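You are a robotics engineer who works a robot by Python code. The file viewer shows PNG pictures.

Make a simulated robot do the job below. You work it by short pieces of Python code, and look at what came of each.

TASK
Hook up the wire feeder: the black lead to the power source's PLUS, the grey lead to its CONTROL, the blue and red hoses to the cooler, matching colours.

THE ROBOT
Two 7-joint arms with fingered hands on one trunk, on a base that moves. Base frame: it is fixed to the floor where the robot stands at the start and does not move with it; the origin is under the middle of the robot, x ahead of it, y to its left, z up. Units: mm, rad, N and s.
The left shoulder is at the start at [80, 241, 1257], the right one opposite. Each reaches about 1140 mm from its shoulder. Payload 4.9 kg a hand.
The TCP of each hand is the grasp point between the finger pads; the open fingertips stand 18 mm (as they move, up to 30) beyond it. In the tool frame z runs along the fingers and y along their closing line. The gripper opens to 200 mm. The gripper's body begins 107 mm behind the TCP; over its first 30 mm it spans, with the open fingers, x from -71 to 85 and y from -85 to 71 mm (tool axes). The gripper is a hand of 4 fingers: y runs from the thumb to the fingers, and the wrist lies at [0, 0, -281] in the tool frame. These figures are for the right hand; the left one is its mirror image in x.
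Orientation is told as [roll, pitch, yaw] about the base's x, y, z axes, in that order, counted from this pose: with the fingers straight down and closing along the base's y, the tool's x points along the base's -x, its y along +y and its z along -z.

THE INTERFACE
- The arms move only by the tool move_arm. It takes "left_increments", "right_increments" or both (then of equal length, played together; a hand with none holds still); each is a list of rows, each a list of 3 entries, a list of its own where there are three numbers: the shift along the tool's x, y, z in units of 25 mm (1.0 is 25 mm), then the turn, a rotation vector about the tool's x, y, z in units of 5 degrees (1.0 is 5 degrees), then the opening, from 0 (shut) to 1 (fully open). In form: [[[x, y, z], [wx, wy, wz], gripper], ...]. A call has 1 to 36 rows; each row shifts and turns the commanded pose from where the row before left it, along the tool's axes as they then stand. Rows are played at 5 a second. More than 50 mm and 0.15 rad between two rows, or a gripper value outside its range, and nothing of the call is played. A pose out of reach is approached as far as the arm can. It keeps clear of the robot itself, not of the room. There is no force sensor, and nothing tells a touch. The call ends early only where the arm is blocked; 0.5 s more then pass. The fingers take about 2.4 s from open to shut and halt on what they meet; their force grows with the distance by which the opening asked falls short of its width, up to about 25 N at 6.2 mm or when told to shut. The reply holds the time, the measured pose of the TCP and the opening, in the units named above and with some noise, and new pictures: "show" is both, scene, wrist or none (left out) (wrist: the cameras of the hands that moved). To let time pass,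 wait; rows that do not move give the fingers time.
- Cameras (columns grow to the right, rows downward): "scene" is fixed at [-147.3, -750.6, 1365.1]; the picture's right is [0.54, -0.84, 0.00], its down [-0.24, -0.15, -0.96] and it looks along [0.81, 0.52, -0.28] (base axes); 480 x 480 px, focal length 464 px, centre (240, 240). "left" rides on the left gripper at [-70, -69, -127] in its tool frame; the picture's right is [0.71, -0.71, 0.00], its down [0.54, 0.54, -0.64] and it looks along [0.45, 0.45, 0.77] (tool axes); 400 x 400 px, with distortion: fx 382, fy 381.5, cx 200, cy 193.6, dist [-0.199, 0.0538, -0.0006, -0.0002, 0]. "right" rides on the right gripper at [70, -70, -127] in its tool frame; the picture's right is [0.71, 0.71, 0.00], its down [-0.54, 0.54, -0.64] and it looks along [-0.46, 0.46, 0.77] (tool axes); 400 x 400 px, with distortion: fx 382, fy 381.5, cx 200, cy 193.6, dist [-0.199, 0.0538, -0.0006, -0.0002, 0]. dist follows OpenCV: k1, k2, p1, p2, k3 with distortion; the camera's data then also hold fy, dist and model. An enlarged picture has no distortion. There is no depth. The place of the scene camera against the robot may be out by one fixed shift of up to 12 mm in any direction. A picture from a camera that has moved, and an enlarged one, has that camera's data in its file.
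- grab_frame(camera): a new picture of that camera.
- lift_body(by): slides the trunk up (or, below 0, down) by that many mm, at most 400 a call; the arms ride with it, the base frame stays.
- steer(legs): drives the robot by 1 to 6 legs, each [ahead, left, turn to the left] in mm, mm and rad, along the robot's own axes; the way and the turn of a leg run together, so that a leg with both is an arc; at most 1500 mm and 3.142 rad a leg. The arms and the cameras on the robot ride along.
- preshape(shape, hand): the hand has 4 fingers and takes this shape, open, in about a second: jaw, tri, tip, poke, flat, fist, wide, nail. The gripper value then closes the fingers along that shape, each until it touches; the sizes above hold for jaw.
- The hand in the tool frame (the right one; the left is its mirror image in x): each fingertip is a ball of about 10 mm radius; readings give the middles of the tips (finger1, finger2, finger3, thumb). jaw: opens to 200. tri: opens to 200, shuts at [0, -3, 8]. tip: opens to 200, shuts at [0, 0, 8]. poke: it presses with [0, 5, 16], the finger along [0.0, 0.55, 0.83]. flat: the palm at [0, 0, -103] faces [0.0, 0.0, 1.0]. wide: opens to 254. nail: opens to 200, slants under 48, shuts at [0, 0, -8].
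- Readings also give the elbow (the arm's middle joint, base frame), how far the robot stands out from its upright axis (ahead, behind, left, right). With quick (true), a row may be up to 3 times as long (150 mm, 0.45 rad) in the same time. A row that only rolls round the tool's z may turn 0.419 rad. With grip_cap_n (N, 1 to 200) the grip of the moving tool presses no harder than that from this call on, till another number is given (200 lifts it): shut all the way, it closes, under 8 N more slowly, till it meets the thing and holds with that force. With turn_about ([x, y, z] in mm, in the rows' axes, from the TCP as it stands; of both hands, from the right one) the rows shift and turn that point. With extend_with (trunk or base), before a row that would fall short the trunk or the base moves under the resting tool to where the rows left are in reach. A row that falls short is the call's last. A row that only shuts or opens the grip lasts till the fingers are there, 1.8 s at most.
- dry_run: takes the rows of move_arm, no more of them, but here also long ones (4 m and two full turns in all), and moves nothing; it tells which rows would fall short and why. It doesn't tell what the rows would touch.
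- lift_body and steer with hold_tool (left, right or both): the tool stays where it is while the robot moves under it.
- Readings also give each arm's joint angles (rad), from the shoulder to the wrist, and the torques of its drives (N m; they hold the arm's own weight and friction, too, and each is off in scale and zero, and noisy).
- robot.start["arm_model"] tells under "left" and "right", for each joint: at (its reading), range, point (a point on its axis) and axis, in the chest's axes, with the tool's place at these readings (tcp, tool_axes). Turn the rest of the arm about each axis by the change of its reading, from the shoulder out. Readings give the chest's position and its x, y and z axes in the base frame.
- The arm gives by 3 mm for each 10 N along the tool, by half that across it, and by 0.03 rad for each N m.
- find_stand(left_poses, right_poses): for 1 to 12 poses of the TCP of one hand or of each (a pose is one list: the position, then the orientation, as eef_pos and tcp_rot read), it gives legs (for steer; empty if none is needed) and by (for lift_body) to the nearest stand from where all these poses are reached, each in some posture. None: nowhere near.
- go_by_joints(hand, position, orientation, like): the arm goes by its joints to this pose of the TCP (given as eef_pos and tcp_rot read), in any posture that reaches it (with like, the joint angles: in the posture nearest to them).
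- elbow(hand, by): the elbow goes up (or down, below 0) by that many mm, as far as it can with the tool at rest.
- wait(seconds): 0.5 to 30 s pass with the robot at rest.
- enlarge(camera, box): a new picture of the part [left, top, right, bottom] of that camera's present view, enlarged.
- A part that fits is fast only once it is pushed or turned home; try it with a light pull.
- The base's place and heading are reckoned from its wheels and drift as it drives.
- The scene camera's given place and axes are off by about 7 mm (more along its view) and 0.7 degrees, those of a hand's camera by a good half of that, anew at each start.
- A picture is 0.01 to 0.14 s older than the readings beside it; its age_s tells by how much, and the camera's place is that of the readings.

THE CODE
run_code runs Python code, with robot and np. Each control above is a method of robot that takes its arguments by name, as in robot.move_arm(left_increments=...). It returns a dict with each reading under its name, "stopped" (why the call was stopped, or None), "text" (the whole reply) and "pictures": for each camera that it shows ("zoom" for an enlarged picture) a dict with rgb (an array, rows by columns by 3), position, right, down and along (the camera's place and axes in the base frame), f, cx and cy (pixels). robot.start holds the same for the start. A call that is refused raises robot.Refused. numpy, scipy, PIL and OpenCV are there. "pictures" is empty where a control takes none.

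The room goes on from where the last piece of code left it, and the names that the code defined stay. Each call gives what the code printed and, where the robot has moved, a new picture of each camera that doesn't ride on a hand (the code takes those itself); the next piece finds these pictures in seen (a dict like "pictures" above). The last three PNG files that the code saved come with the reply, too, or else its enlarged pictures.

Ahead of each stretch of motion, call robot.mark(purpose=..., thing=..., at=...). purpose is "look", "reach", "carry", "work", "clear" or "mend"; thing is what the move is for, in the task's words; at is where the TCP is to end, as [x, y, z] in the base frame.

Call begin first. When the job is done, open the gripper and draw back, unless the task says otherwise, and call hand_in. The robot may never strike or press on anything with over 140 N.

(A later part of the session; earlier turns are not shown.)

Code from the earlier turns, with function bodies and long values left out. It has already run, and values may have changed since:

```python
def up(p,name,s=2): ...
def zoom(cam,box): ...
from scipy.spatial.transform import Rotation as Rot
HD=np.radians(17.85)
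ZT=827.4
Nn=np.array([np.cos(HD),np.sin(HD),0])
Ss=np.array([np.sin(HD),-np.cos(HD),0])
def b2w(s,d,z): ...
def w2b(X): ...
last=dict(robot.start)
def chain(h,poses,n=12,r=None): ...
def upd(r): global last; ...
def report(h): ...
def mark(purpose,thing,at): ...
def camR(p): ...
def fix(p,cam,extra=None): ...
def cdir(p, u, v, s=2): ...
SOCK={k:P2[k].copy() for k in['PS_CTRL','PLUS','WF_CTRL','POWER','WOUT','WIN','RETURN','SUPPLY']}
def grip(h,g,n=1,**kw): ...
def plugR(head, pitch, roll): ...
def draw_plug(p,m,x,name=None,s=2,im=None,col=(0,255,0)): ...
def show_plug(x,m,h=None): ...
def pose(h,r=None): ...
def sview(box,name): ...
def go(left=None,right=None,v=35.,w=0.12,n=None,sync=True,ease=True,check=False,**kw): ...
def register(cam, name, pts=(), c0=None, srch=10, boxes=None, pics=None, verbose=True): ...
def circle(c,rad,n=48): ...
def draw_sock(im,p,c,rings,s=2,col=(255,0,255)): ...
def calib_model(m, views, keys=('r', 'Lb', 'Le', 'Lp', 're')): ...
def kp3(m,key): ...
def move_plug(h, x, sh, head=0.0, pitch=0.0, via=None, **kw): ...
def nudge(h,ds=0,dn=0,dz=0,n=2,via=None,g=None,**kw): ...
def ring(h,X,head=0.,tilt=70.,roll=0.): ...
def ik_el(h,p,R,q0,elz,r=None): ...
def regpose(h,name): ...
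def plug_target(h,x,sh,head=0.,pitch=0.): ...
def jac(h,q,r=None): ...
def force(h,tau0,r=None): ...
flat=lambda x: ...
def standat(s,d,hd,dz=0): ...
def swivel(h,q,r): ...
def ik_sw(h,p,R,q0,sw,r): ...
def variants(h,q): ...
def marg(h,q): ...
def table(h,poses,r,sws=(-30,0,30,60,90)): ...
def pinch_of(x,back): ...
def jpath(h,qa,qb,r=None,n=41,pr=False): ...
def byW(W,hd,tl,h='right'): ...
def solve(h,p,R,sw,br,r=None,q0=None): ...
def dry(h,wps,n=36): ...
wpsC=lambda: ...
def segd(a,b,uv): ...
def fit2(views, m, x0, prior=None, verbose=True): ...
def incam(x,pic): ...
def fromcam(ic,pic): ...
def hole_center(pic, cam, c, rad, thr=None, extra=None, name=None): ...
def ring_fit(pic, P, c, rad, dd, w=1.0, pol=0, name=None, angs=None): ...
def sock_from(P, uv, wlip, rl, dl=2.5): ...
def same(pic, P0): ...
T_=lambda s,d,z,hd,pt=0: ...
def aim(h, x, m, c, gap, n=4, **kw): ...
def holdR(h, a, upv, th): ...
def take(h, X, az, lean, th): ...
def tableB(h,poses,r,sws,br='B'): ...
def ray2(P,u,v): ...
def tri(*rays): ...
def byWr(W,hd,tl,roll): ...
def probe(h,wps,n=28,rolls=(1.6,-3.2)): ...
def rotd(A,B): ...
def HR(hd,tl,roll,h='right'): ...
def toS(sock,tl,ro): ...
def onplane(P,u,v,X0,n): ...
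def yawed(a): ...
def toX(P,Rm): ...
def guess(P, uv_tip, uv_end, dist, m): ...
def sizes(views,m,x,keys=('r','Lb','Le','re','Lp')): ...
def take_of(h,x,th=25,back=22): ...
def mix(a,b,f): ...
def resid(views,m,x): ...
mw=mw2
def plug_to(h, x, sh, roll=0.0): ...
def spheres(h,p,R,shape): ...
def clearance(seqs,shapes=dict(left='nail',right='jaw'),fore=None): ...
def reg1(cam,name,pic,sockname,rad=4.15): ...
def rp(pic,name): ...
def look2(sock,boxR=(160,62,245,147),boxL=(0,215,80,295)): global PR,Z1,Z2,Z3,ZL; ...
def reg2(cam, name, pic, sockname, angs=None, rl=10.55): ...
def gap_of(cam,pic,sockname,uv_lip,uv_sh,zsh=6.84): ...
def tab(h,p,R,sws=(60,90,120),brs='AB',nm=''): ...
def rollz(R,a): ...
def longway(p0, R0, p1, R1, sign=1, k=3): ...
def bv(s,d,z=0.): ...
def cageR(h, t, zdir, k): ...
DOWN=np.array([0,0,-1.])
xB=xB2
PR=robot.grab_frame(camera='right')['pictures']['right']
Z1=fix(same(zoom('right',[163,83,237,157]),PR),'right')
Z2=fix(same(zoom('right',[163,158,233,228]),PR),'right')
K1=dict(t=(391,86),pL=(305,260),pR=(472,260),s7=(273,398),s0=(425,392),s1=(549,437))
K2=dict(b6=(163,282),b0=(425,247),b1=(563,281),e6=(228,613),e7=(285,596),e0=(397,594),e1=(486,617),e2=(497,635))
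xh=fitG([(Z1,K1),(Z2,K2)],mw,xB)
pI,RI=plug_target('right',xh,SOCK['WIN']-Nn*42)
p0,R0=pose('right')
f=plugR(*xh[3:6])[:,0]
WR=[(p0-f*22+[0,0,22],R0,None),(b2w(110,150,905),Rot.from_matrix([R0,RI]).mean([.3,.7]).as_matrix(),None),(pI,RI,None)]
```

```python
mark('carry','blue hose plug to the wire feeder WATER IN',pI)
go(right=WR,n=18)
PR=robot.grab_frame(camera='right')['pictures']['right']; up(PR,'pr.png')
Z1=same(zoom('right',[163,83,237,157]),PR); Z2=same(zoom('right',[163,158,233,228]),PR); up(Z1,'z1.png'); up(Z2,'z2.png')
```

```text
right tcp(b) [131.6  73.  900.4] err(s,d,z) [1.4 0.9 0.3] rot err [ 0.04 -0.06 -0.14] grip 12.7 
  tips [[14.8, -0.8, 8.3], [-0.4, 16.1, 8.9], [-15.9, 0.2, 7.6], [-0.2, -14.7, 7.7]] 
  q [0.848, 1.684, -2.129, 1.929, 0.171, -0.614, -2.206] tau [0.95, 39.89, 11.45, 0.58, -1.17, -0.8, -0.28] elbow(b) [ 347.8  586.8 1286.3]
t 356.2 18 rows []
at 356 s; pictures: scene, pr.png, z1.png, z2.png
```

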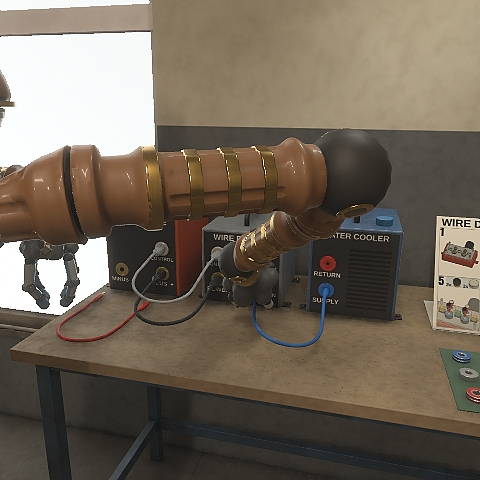

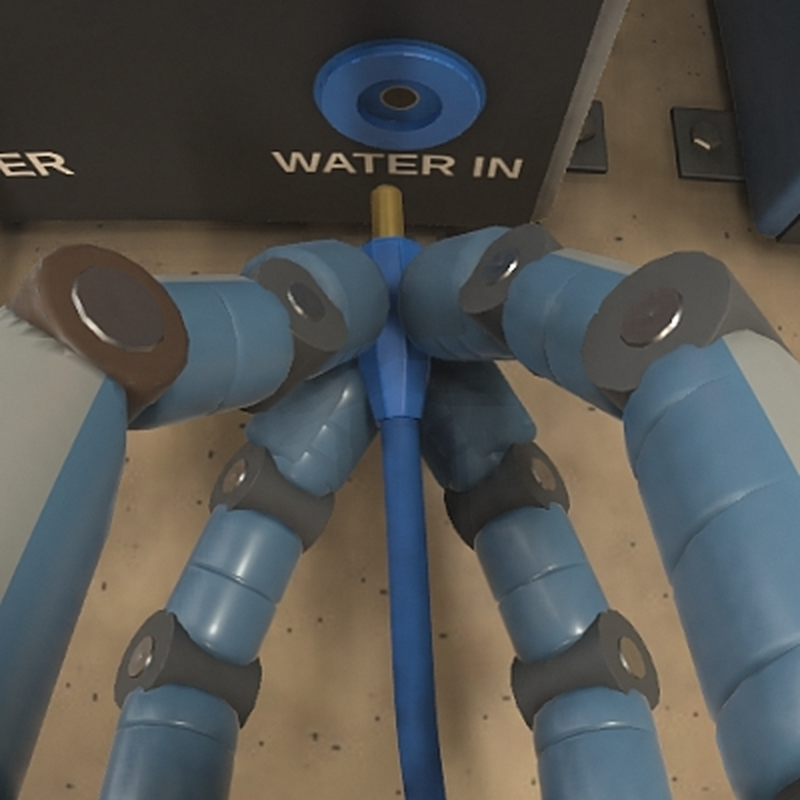

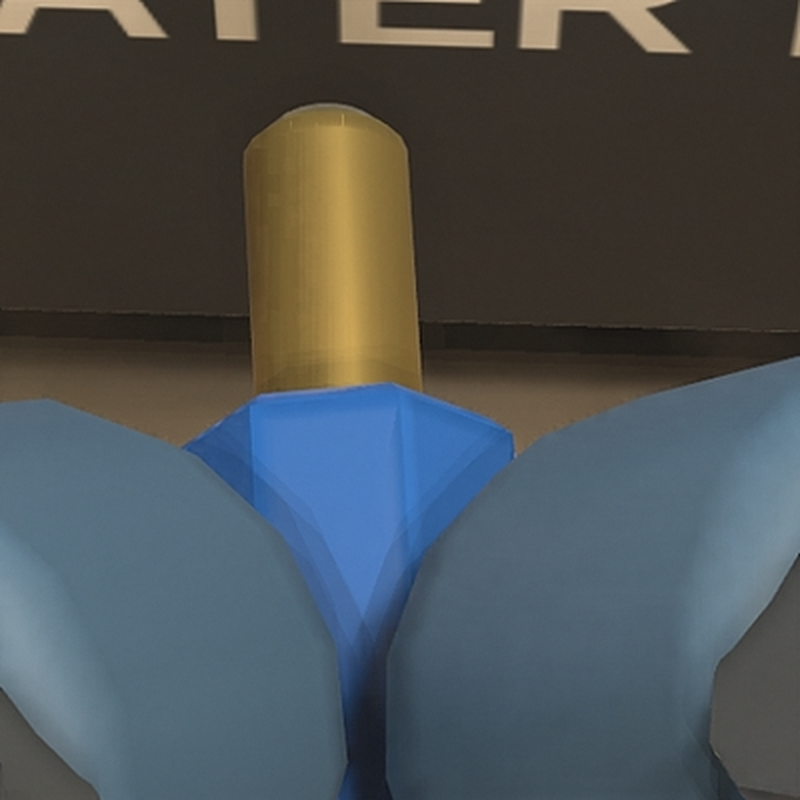

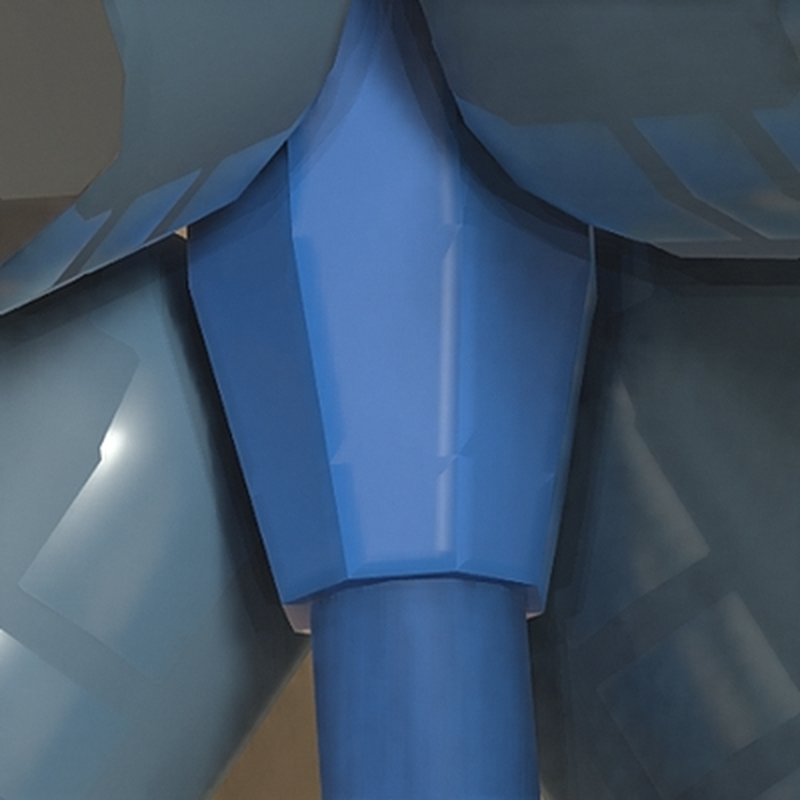

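```python
c=SOCK['WIN']; print(w2b(c))
Z3=same(zoom('right',[152,2,248,98]),PR)
uv,s=reg2('right','rw1',Z3,'WIN'); uvh,rh=hole_center(Z3,'right',c,4.15)
register('right','rw1',pts=[(cdir(Z3,*uvh),c)])
A1,A2,A3=rp(Z1,'rw1'),rp(Z2,'rw1'),rp(Z3,'rw1')
ring_fit(Z3,A3,c,10.58,2.5,w=0.6)
K1=dict(t=(324,103),pL=(249,270),pR=(414,270),s7=(251,402),s0=(397,388),s1=(512,433))
K2=dict(b6=(188,288),b7=(294,237),b0=(460,225),b1=(588,260),e6=(281,604),e7=(347,579),e0=(457,572),e1=(541,587),e2=(543,612),e5=(294,631))
xh=fitG([(A1,K1),(A2,K2)],mw,np.r_[c-Nn*42,HD,0,-0.1]); show_plug(xh,mw,'right'); draw_plug(A1,mw,xh,'z1.png'); draw_plug(A2,mw,xh,'z2.png')
```

```text
[130.1  -0.6 895.4]
ring 10.55 2.5 offset [0.4, -1.35] r 10.54 inl 79 / 90
ring 10.540160933858722 2.5 offset [-0.0, 0.01] r 10.54 inl 86 / 90
hole seen at offset (s,z) [0.4, -1.18] radius 4.14 inliers 72
rw1 4 matches; corr [-0.3 -0.7  0.1] [ 0.03 -0.01 -0.01] sd [0.39, 0.46, 0.31] rms 0.22
ring 10.58 2.5 offset [0.04, -0.14] r 10.46 inl 86 / 90
rms 2.2 sd [0.1 0.1 0.2] [0.4 0.3 0.1] res [-6, 0, 0, 0, -1, 0, 3, 1, 1, -2, 1, 3, -1, 4, 4, 3, 3, -1, -2, 0, 0, -1, 0, -2, -2, -2, 2, 1, -3, 0]
shoulder(b) [129.1  41.5 894.3] tip(b) [127.7  24.7 893.7] head/pitch/roll [ 4.8 -2.1 -5.1]
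  angle to tool z 32.6 tips in plug axes (nose,right,up): [array([-19.6,  11.9,   9. ]), array([-31.3,  10.7, -10.5]), array([-31. , -11.4,  -7.6]), array([-19.3,  -8.5,  10.4])]
at 356 s; pictures: rw1.png, z1.png, z2.png
```

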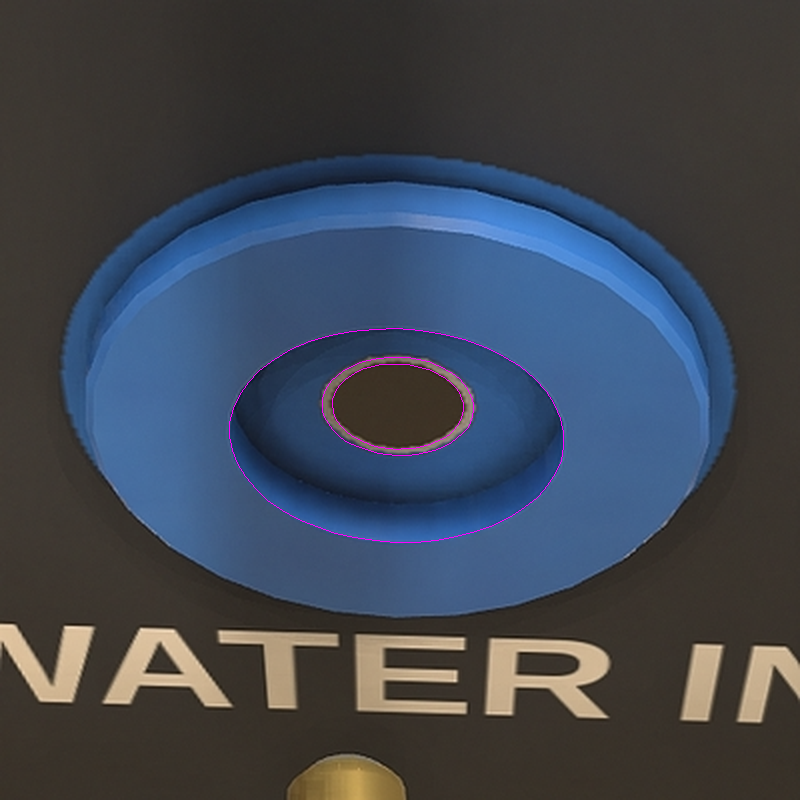

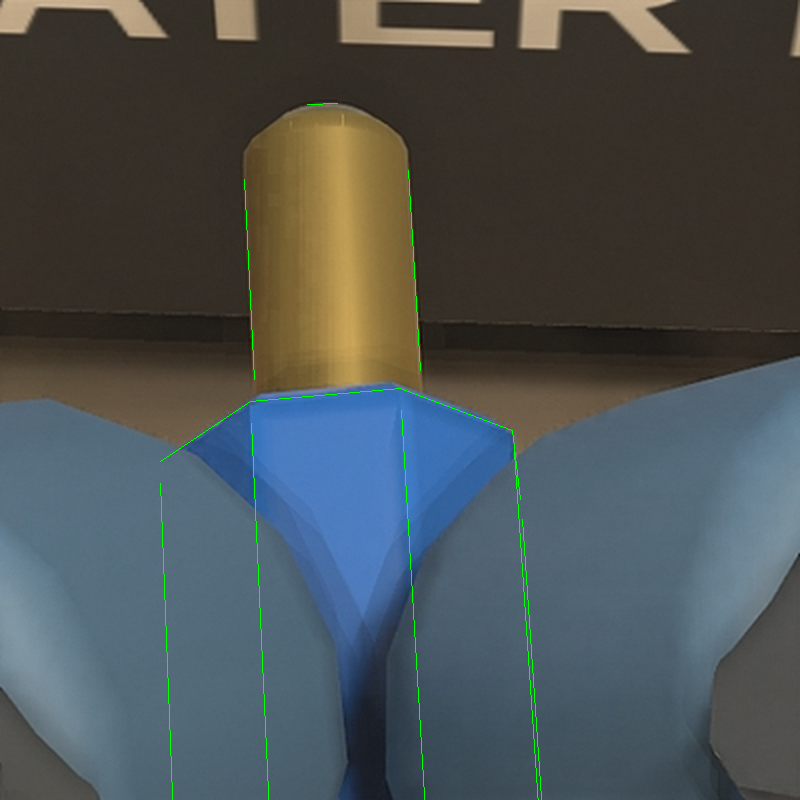

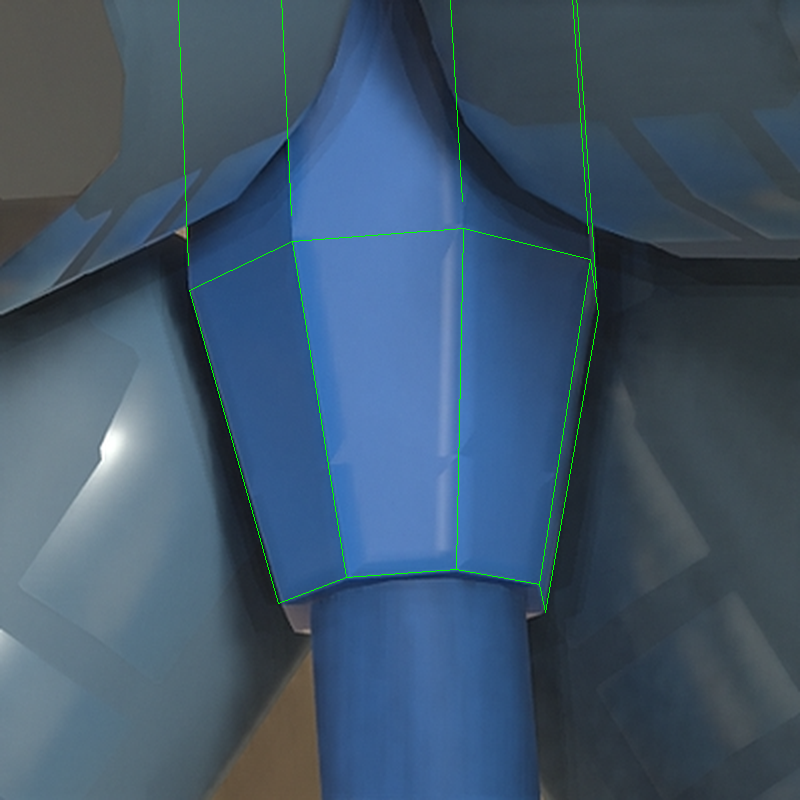

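```python
regpose('right','rw1')
aim('right',xh,mw,c,3.0,n=5,grip_cap_n=12)
def look3(b1=(163,83,237,157),b2=(163,158,233,228),b3=(152,42,248,138)):
    global Z1,Z2,Z3,PR
    PR=robot.grab_frame(camera='right')['pictures']['right']
    Z1=same(zoom('right',b1),PR); Z2=same(zoom('right',b2),PR); Z3=same(zoom('right',b3),PR); up(Z1,'z1.png'); up(Z2,'z2.png')
look3(); uv,s=reg2('right','rw2',Z3,'WIN')
```

```text
right tcp(b) [127.8  51.2 900.3] err(s,d,z) [-0.8  1.1  0.3] rot err [-0.04 -0.33 -0.07] grip 12.7 
  tips [[15.6, 0.1, 6.5], [-0.6, 16.1, 9.2], [-15.9, 0.2, 7.6], [-0.2, -14.7, 7.7]] 
  q [0.806, 1.634, -2.105, 1.895, 0.152, -0.726, -2.173] tau [1.6, 39.77, 11.55, 1.21, -1.43, -0.82, -0.28] elbow(b) [ 339.1  570.3 1264.3]
t 357.8 5 rows []
ring 10.55 2.5 offset [0.81, -1.35] r 10.51 inl 62 / 90
ring 10.508530557728498 2.5 offset [-0.02, -0.05] r 10.53 inl 73 / 90
at 358 s; pictures: scene, z1.png, z2.png, rw2.png
```

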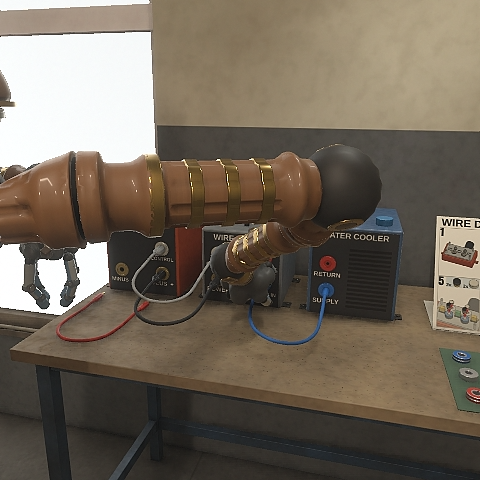

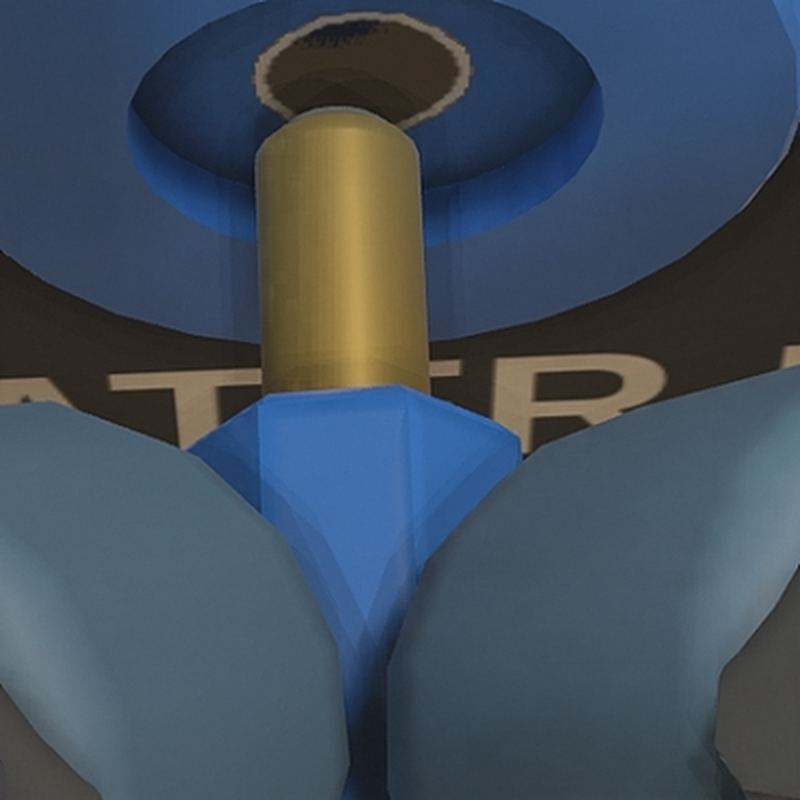

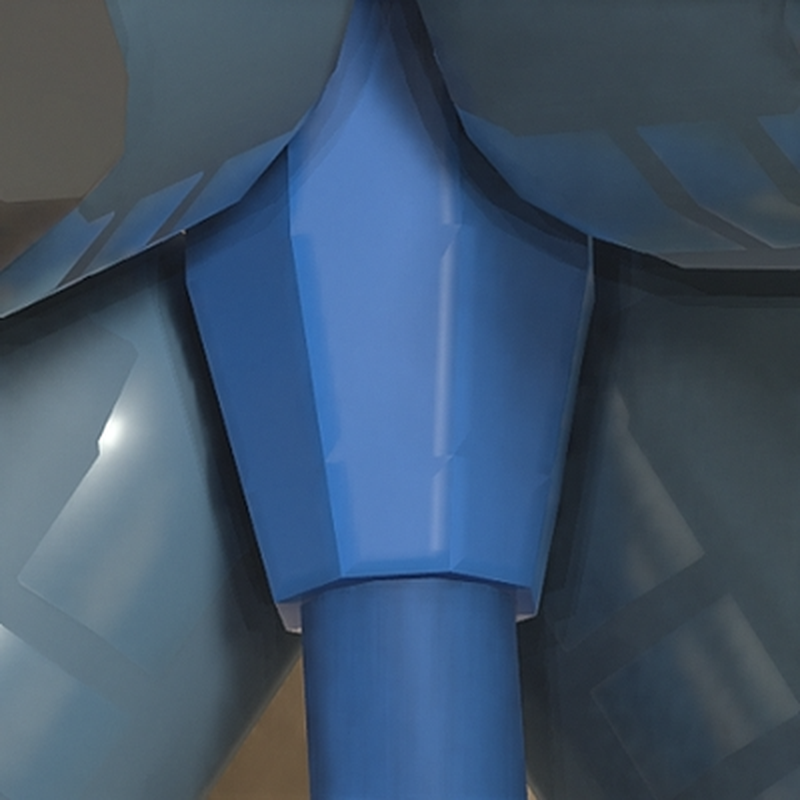

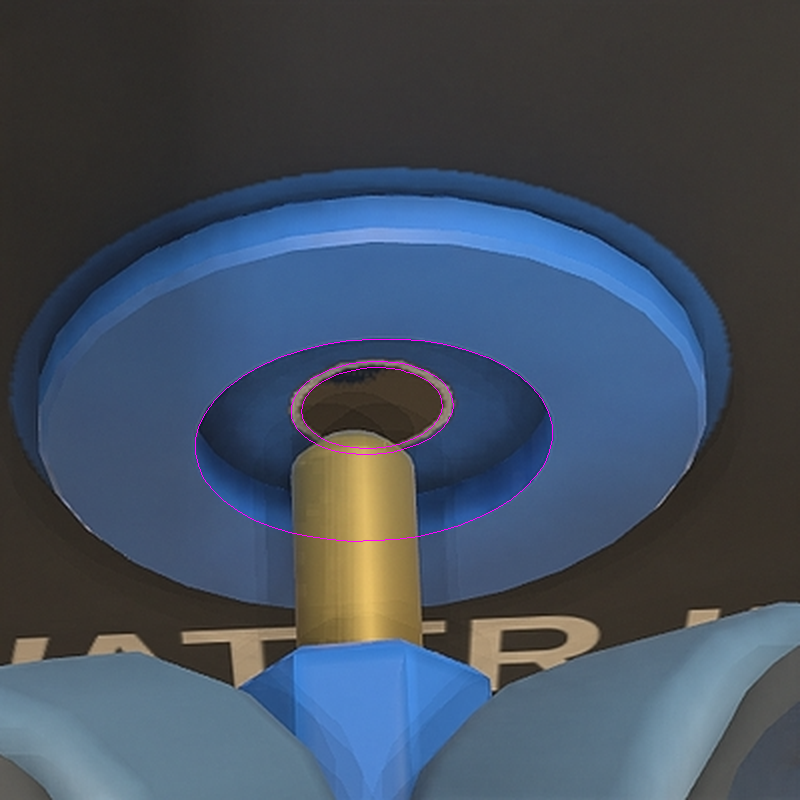

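```python
register('right','rw2',pts=[(cdir(Z3,*uv),c-Nn*2.5)])
A1,A2,A3=rp(Z1,'rw2'),rp(Z2,'rw2'),rp(Z3,'rw2'); ring_fit(Z3,A3,c,10.5,2.5,w=0.6)
K1=dict(t=(336,105),pL=(259,270),pR=(425,270),s7=(258,403),s0=(405,390),s1=(520,436))
K2=dict(b6=(186,286),b7=(292,236),b0=(459,225),b1=(586,263),e6=(276,602),e7=(342,577),e0=(451,572),e1=(533,588),e2=(537,616),e5=(288,631))
xh=fitG([(A1,K1),(A2,K2)],mw,np.r_[c-Nn*20,HD,0,-0.1]); show_plug(xh,mw,'right'); print(w2b(c))
```

```text
rw2 2 matches; corr [-0.7 -0.7 -0.1] [ 0.02 -0.01 -0.02] sd [0.39, 0.43, 0.4] rms 0.25
ring 10.5 2.5 offset [0.03, -0.02] r 10.45 inl 72 / 90
rms 2.13 sd [0.1 0.  0.2] [0.4 0.3 0.1] res [-5, 1, -1, 1, 0, -1, 3, 0, 0, -2, 1, 3, -1, 4, 3, 4, 3, -1, -4, 0, -1, 0, -1, -2, 0, -1, 2, -1, -3, 0]
shoulder(b) [128.6  19.4 895.6] tip(b) [128.8   2.6 895.6] head/pitch/roll [-0.7 -0.1 -5.2]
  angle to tool z 32.2 tips in plug axes (nose,right,up): [array([-21.2,  11.8,   9.7]), array([-31. ,   9.5, -10.9]), array([-31.1, -12.4,  -7.8]), array([-19.6,  -9.8,  10.3])]
[130.1  -0.6 895.4]
at 358 s; pictures: 1238_zoom.png, 1239_zoom.png, 1240_zoom.png
```

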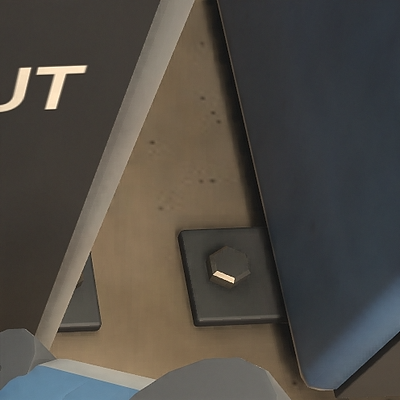

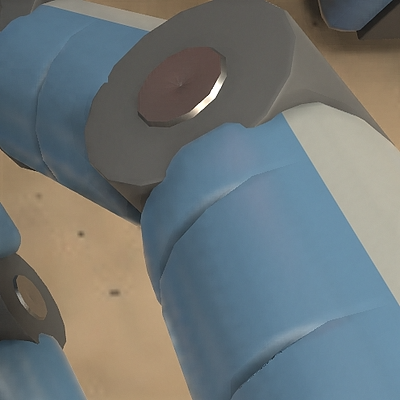

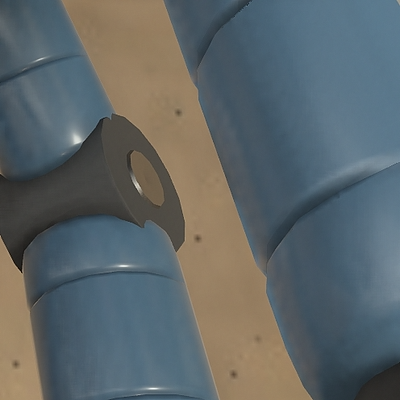

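```python
tau0=np.array(last['right_joint torques'])
mark('work','press the blue hose plug into WATER IN',pose('right')[0]+Nn*20)
nudge('right',1.6,13,-0.4,n=4,via=(1.6,1.2,-0.4)); force('right',tau0)
look3(b3=(152,60,248,156))
```

```text
right tcp(b) [130.3  39.4 900.9] err(s,d,z) [0.1 2.4 1.3] rot err [-0.04 -0.27  0.01] grip 12.8 
  tips [[14.7, -0.3, 7.4], [-0.3, 15.3, 8.1], [-14.4, -0.1, 7.4], [-0.2, -14.7, 7.7]] 
  q [0.787, 1.635, -2.105, 1.859, 0.166, -0.702, -2.176] tau [1.63, 41.35, 11.81, -0.78, -1.51, -1.19, -0.23] elbow(b) [ 332.3  563.7 1264.4]
t 359.0 4 rows []
hand pushes with (s,n,z) N [ 1.5  3.8 -0.8] resid [-0.4  0.9 -0.2 -0.1  0.1  0.1  0. ]
at 359 s; pictures: scene, z1.png, z2.png
```

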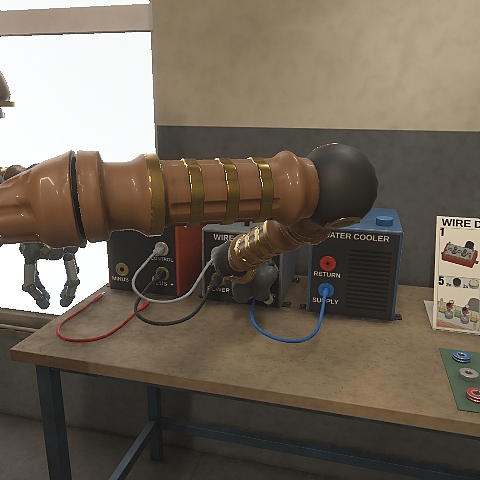

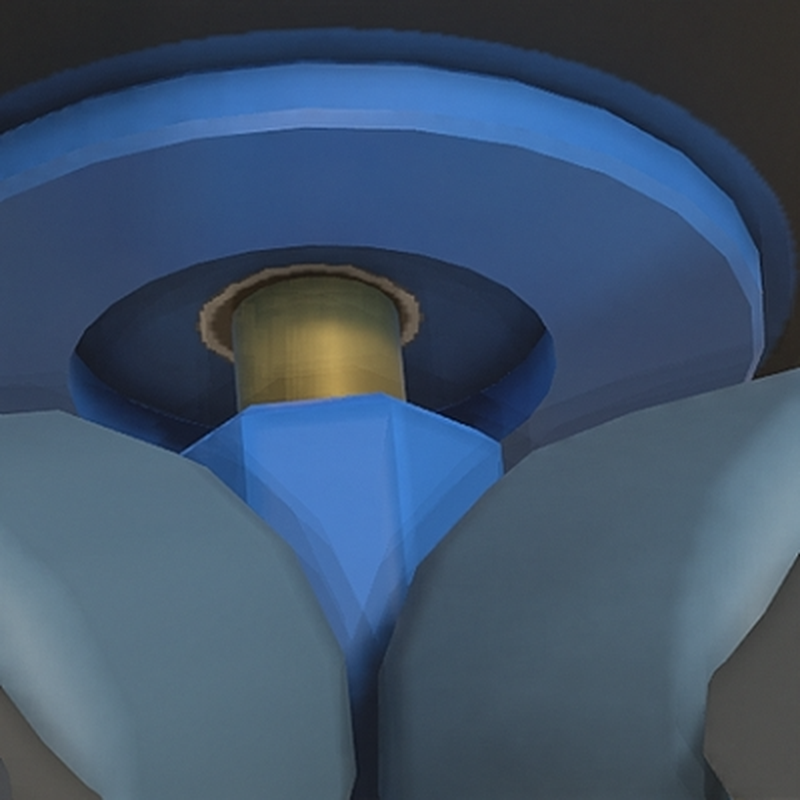

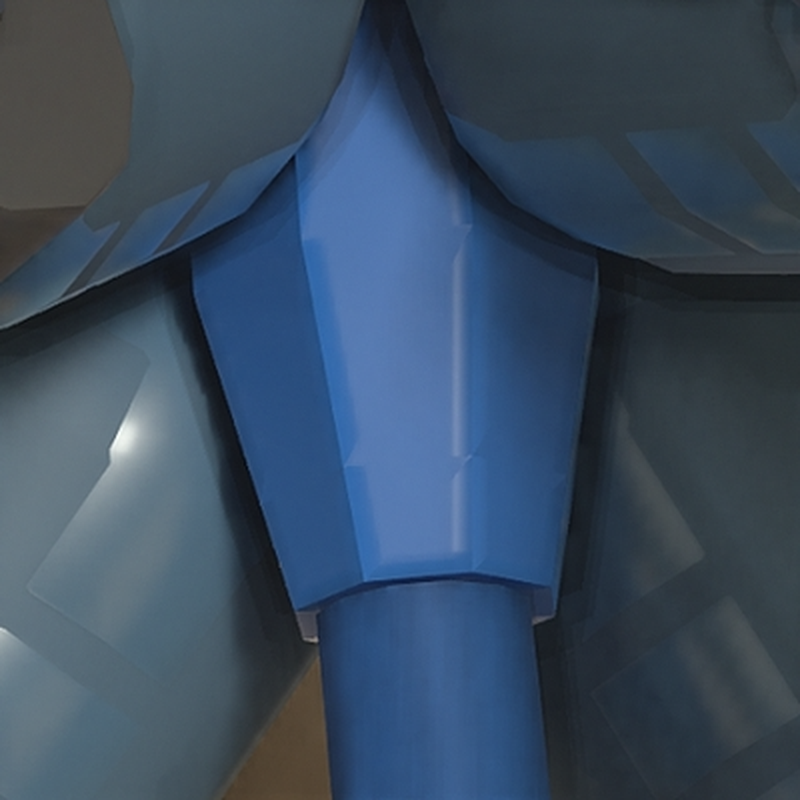

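```python
nudge('right',-1.2,15,-0.8,n=4,via=(-1.0,3,-0.5),grip_cap_n=20); force('right',tau0)
look3(b3=(152,60,248,156))
```

```text
right tcp(b) [129.4  30.4 900.5] err(s,d,z) [0.4 8.3 1.7] rot err [-0.05 -0.14 -0.14] grip 13.9 
  tips [[14.1, 2.4, 7.6], [-1.7, 15.9, 7.8], [-15.2, -0.2, 6.4], [-0.2, -12.9, 6.7]] 
  q [0.763, 1.635, -2.107, 1.827, 0.182, -0.693, -2.176] tau [-1.44, 44.14, 14.75, -5.59, -3.03, -0.74, -0.28] elbow(b) [ 327.2  555.8 1265.2]
t 360.4 4 rows []
hand pushes with (s,n,z) N [ 1.4 21.5 -3.9] resid [-0.3  2.4 -1.1 -0.3 -0.2  0.5 -0. ]
at 360 s; pictures: scene, z1.png, z2.png
```

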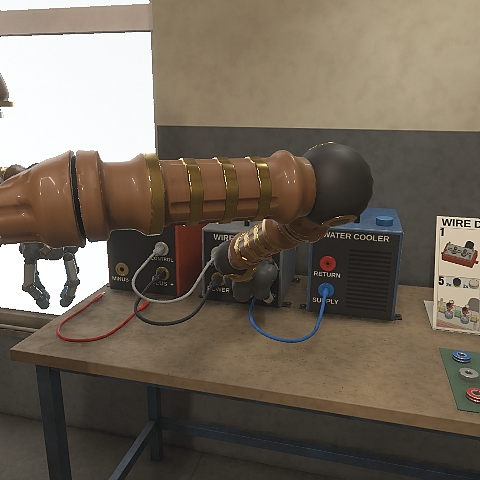

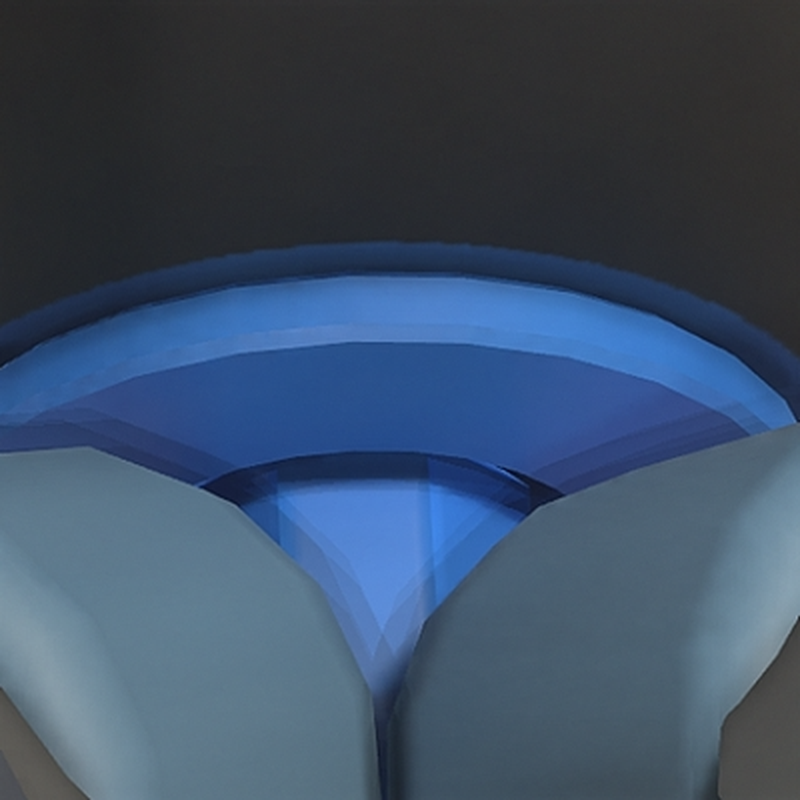

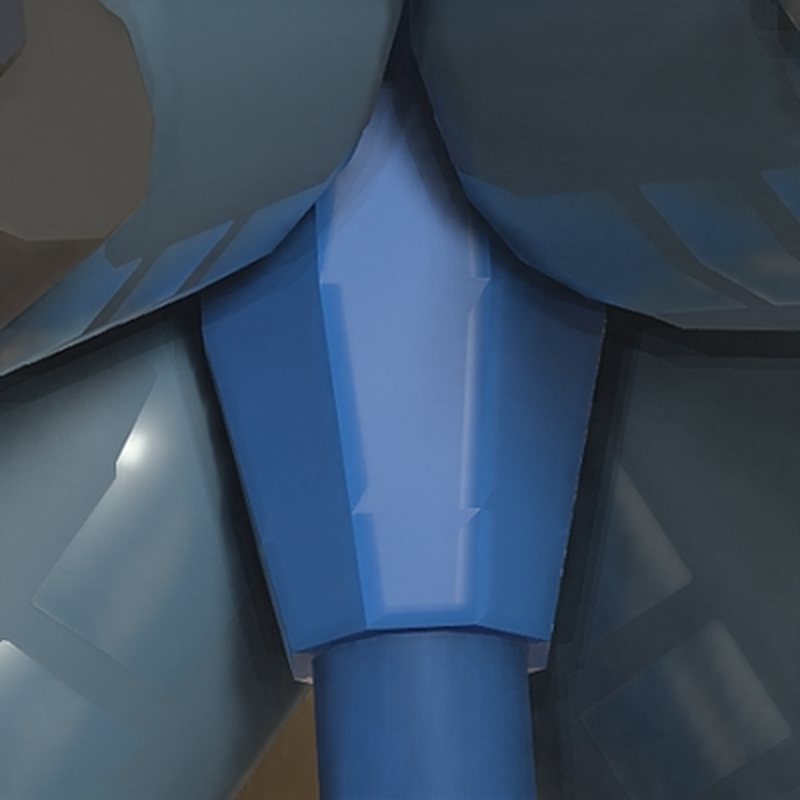

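```python
def depth(K1,K2,uv_lip,sockname,Za=None,Zb=None):
    A1=fix(Za or Z1,'right'); A2=fix(Zb or Z2,'right'); c=SOCK[sockname]
    x=fitG([(A1,K1),(A2,K2)],mw,np.r_[c,HD,0,0],verbose=False)
    # the plug's axis passes through the hole: put the lip's top 10.5 above it
    d1=camR(A1)@cdir(A1,*uv_lip); L=A1['position']+d1*(x[2]+10.5-A1['position'][2])/d1[2]
    print('shoulder before the hole plane',round(float((L+Nn*2.5-x[:3])@Nn),2),'head/pitch',np.degrees([x[3]-HD,x[4]]).round(1),'z',round(x[2],1)); return x
x=depth(dict(s1=(528,484)),dict(b6=(204,336),b7=(321,283),b0=(491,278),e6=(292,652),e7=(366,628),e0=(477,624),e1=(550,641),e2=(546,670),e5=(297,681)),(385,450),'WIN')
```

```text
shoulder before the hole plane 0.41 head/pitch [-0.2 -0.7] z 894.4
at 360 s; pictures: none, as the robot has not moved
```

```python
mark('work','light pull on the blue hose plug in WATER IN',pose('right')[0])
nudge('right',0,-12.5,1.0,n=3); force('right',tau0)
look3(b3=(152,60,248,156))
```

```text
right tcp(b) [129.7  31.5 901.1] err(s,d,z) [ 0.7 -3.1  1.3] rot err [-0.11 -0.54  0.02] grip 13.7 
  tips [[14.2, 1.3, 6.8], [-1.5, 16.2, 8.5], [-15.0, -1.1, 6.1], [-1.0, -13.3, 7.3]] 
  q [0.777, 1.635, -2.103, 1.845, 0.164, -0.7, -2.173] tau [2.11, 39.9, 9.63, 3.9, -0.26, -0.65, -0.28] elbow(b) [ 330.1  559.3 1262.1]
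t 361.3 3 rows []
hand pushes with (s,n,z) N [-0.5 -9.3  1.5] resid [-0.8  1.1  0.1 -0.1  0.5 -0.   0. ]
at 361 s; pictures: scene, z1.png, z2.png
```

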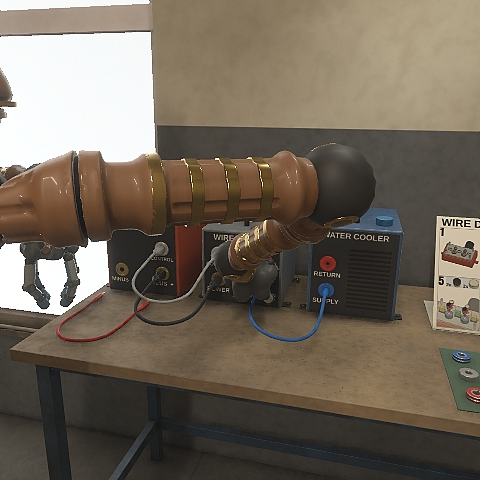

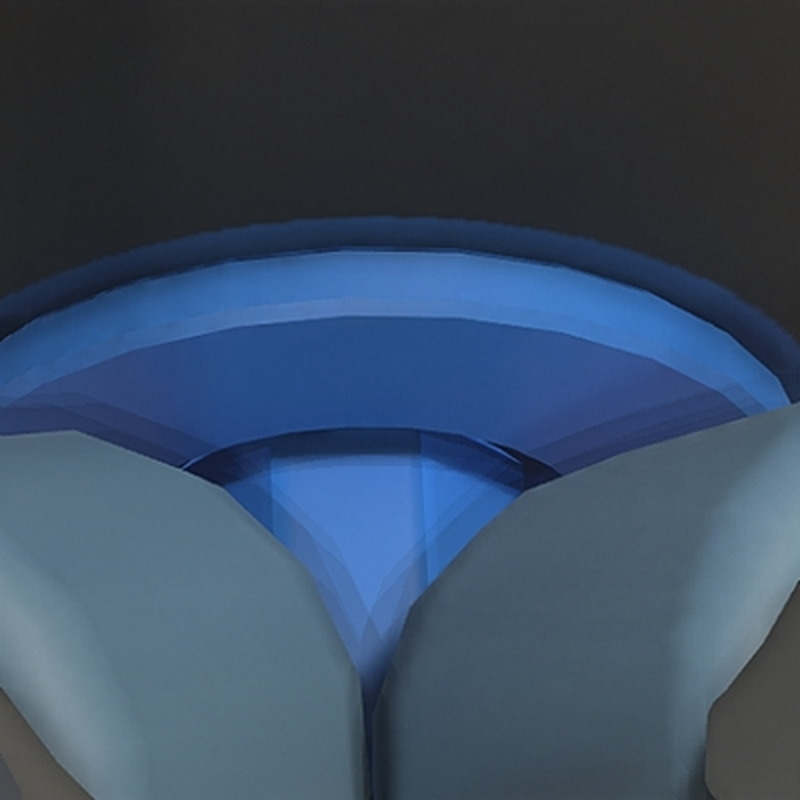

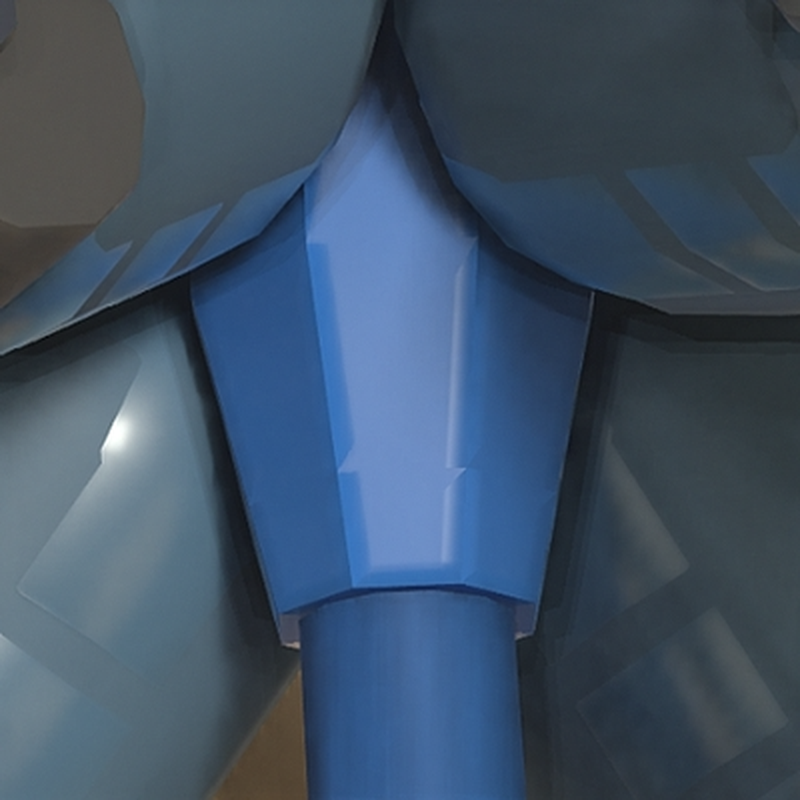

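```python
mark('clear','blue hose plug in WATER IN',pose('right')[0])
nudge('right',0,3.5,0,n=2,g=0.27)
PR=robot.grab_frame(camera='right')['pictures']['right']; up(PR,'pr.png')
register('left','lr1')
ZH=rp(zoom('left',[110,0,290,180]),'lr1'); g=np.asarray(ZH['rgb']).astype(float); red=(g[...,0]-g[...,1]>45)&(g[...,0]>1.7*g[...,1])
pts=[]
for v in range(10,400,15):
    us=np.where(red[v])[0]
    if len(us)>8: pts.append(onplane(ZH,(us.mean()+.5)*2,(v+.5)*2,np.array([0,0,ZT+4.2]),np.array([0,0,1.])))
for X in pts: print(np.round(w2b(X),1))
up(ZH,'zh.png'); print('left tcp',w2b(regpose('left','lr1')[0]))
```

```text
right tcp(b) [131.4  31.  900.7] err(s,d,z) [ 2.5 -0.1  0.8] rot err [-0.1  -0.29 -0.04] grip 21.2 
  tips [[17.1, 0.4, 6.0], [-1.0, 18.5, 7.7], [-18.7, -1.7, 5.4], [-0.6, -18.1, 6.6]] 
  q [0.773, 1.637, -2.105, 1.84, 0.173, -0.695, -2.173] tau [0.92, 42.12, 11.15, 0.55, -1.1, -0.82, -0.31] elbow(b) [ 327.   557.9 1262.5]
t 362.2 2 rows []
lr1 25 matches; corr [ 0.5 -1.1  0.6] [-0.06 -0.02 -0.01] sd [0.4, 0.43, 0.27] rms 0.43
[-285.3  306.3  824.7]
[-290.2  305.4  824.7]
[-294.6  304.2  824.7]
[-298.9  302.8  824.7]
[-302.7  301.   824.7]
[-306.5  299.   824.7]
[-310.2  296.9  824.7]
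[-313.6  294.5  824.7]
[-317.1  292.   824.7]
[-320.3  289.3  824.7]
[-323.5  286.4  824.7]
[-326.4  283.2  824.7]
[-329.2  279.8  824.7]
[-331.9  276.2  824.7]
[-334.6  272.4  824.7]
[-337.   268.3  824.7]
[-339.5  264.1  824.7]
[-341.6  259.6  824.7]
[-343.5  254.6  824.7]
[-345.1  249.4  824.7]
[-346.5  243.8  824.7]
[-347.3  237.7  824.7]
[-347.9  231.2  824.7]
[-348.3  224.4  824.7]
[-348.7  217.4  824.7]
[-348.7  209.9  824.7]
left tcp [-330.   276.8  916.6]
at 363 s; pictures: scene, pr.png, zh.png
```

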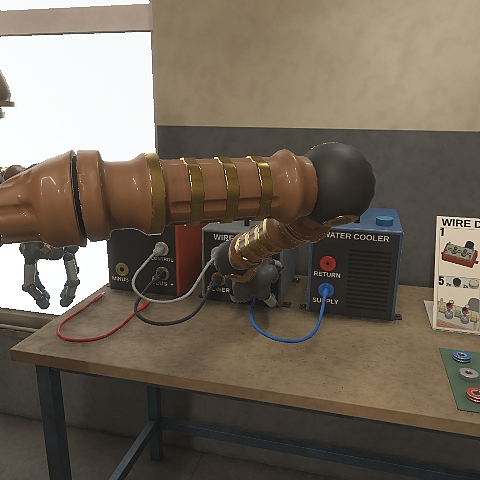

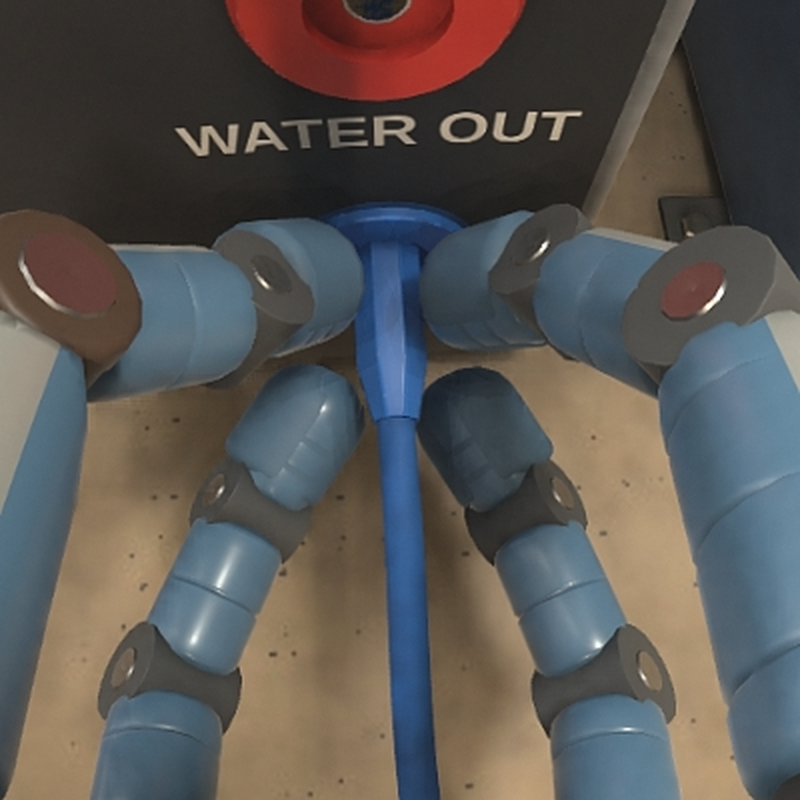

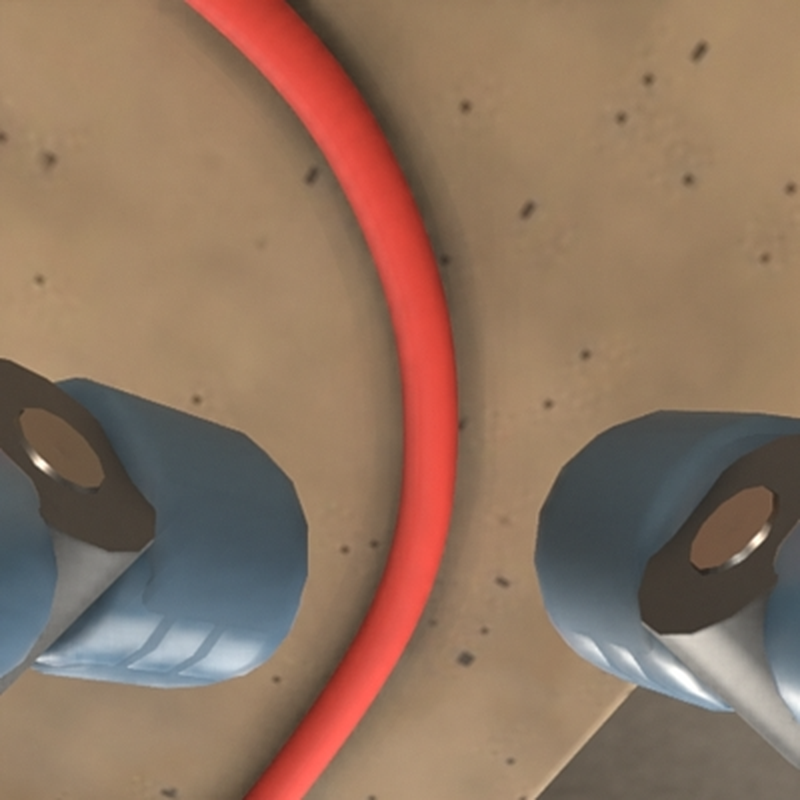

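```python
XT=b2w(130,300,935); pt,Rt=take('right',XT,-85,0,23); preT=pt+Ss*110+[0,0,25]
r=robot.wait(seconds=0.5); upd(r); report('right')
p0,R0=pose('right')
WR=[(p0-Nn*20+[0,0,55],R0,0.27),(b2w(190,190,1000),Rot.from_matrix([R0,Rt]).mean([.55,.45]).as_matrix(),0.27),(preT,Rt,0.27)]
XG=b2w(-330.5,275.6,ZT+18.5); RG=cageR('left',bv(.58,.81),DOWN,0)
regpose('left','lr1')
WL=[(XG+[0,0,20],RG,0.2),(XG,RG,0.2)]
sq=go(left=WL,right=WR,n=18,check=True)
pI,RI=ring('right',SOCK['RETURN']-Nn*65,0,70); pH,RH=ring('right',SOCK['RETURN']-Nn*12,0,70)
print(dry('right',[(a,b) for a,b,_ in WR]+[(pt,Rt),(pI,RI),(pH,RH)])['text'][:400])
chain('right',[('a',*WR[0][:2]),('b',*WR[1][:2]),('pre',preT,Rt),('take',pt,Rt),('ins',pI,RI)])
tab('right',pt,Rt,sws=(60,90,120),nm='take')
```

```text
right tcp(b) [130.9  32.3 900.9] err(s,d,z) [1.9 1.2 1.1] rot err [-0.06 -0.31 -0.03] grip 54.0 
  tips [[37.3, -0.1, 8.4], [0.1, 36.4, 7.5], [-36.9, -0.3, 7.6], [0.0, -35.3, 7.1]] 
  q [0.775, 1.639, -2.107, 1.841, 0.173, -0.695, -2.173] tau [0.85, 41.52, 12.37, 0.43, -1.77, -0.57, -0.25] elbow(b) [ 329.2  560.  1268.1]
18 rows
every row is in reach
left fingertips at the last pose, as now bent (base frame): [[497.0, 158.0, 830.0], [521.0, 191.0, 830.0], [488.0, 215.0, 830.0], [464.0, 182.0, 830.0]]
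right fingertips at the last pose, as now bent (base frame): [[629.0, -396.0, 949.0], [611.0, -352.0, 969.0], [659.0, -331.0, 969.0], [676.0, -375.0, 950.0]]
every row is in reach
right fingertips at the last pose, as now bent (base frame): [[954.0, -354.0, 993.0], [937.0, -360.0, 944.0], [921.0, -310.0, 944.0], [937.0, -306.0, 992.0]]
a [ 0.81  1.75 -2.08  1.93  0.25 -0.7  -2.17] err 0.0 0.0 elbow [ 333.5  574.1 1315.8]
b [ 0.94  2.11 -2.04  2.02  1.43 -0.61 -2.33] err 0.0 0.0 elbow [ 310.6  641.8 1473. ]
pre [ 1.06  1.88 -1.98  1.63  2.32 -1.18 -2.48] err 0.0 0.0 elbow [ 364.3  676.2 1377.5]
take [ 0.98  1.9  -2.01  1.83  2.27 -1.   -2.27] err 0.0 0.0 elbow [ 351.3  645.3 1385.8]
ins [ 1.17  1.48 -1.91  1.76  0.01 -0.31 -2.42] err 0.0 0.0 elbow [ 387.6  718.8 1202.2]
take 60 A [ 1.   1.1 -1.3  1.8 -1.6  1.8  1.2] err 0.0 elbow [ 337.  672. 1070.]
take 60 B [ 1.   1.1 -1.3  1.8  1.6 -1.8 -2. ] err 0.0 elbow [ 337.  672. 1070.]
take 90 A [ 1.1  1.5 -1.6  1.8 -1.3  1.4  1.1] err 0.0 elbow [ 381.  680. 1227.]
take 90 B [ 1.1  1.5 -1.6  1.8  1.9 -1.4 -2. ] err 0.0 elbow [ 381.  680. 1227.]
take 120 A [ 1.   1.9 -2.   1.8 -0.9  1.   0.9] err 0.0 elbow [ 352.  646. 1384.]
take 120 B [ 1.   1.9 -2.   1.8  2.3 -1.  -2.3] err 0.0 elbow [ 352.  646. 1384.]
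at 363 s; pictures: scene
```

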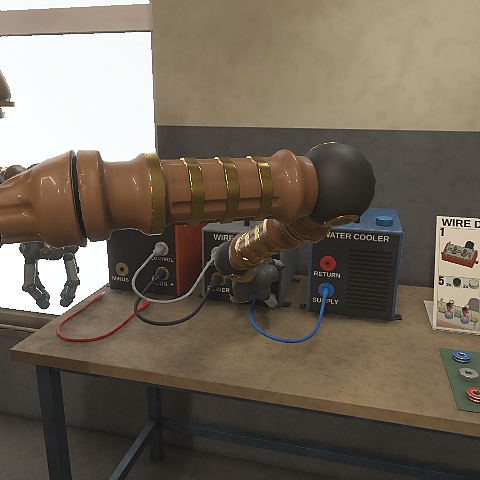

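```python
regpose('left','lr1')
mark('reach','red hose',XG)
go(left=WL,right=WR,n=19)
PLf=robot.grab_frame(camera='left')['pictures']['left']; up(PLf,'pl.png')
ZS=sview([20,280,110,370],'zs.png')
```

```text
left tcp(b) [-329.8  274.2  839.6] err(s,d,z) [ 0.7 -1.4  0.7] rot err [ 0.12 -0.08 -0.23] grip 39.0 
  tips [[-29.7, -0.3, 8.2], [-0.1, 29.5, 7.8], [29.4, 0.1, 8.0], [0.0, -28.7, 8.1]] 
  q [0.983, 1.333, -1.803, 2.285, -1.904, 1.555, -1.665] tau [3.36, 30.16, 18.68, -1.35, 0.58, 0.33, 0.13] elbow(b) [-746.5  287.6 1140.5]
right tcp(b) [243.1 298.  966.6] err(s,d,z) [-0.  -1.7 -0.8] rot err [ 0.13  0.18 -0.01] grip 54.6 
  tips [[37.3, -0.1, 8.4], [0.1, 36.4, 7.5], [-36.9, -0.3, 7.6], [-0.2, -37.4, 7.9]] 
  q [1.114, 1.745, -1.813, 1.644, 2.149, -1.306, -2.375] tau [0.95, 42.5, 11.52, -1.44, 1.24, -0.39, -0.38] elbow(b) [ 382.8  694.7 1322. ]
t 367.5 19 rows []
at 368 s; pictures: scene, pl.png, zs.png
```

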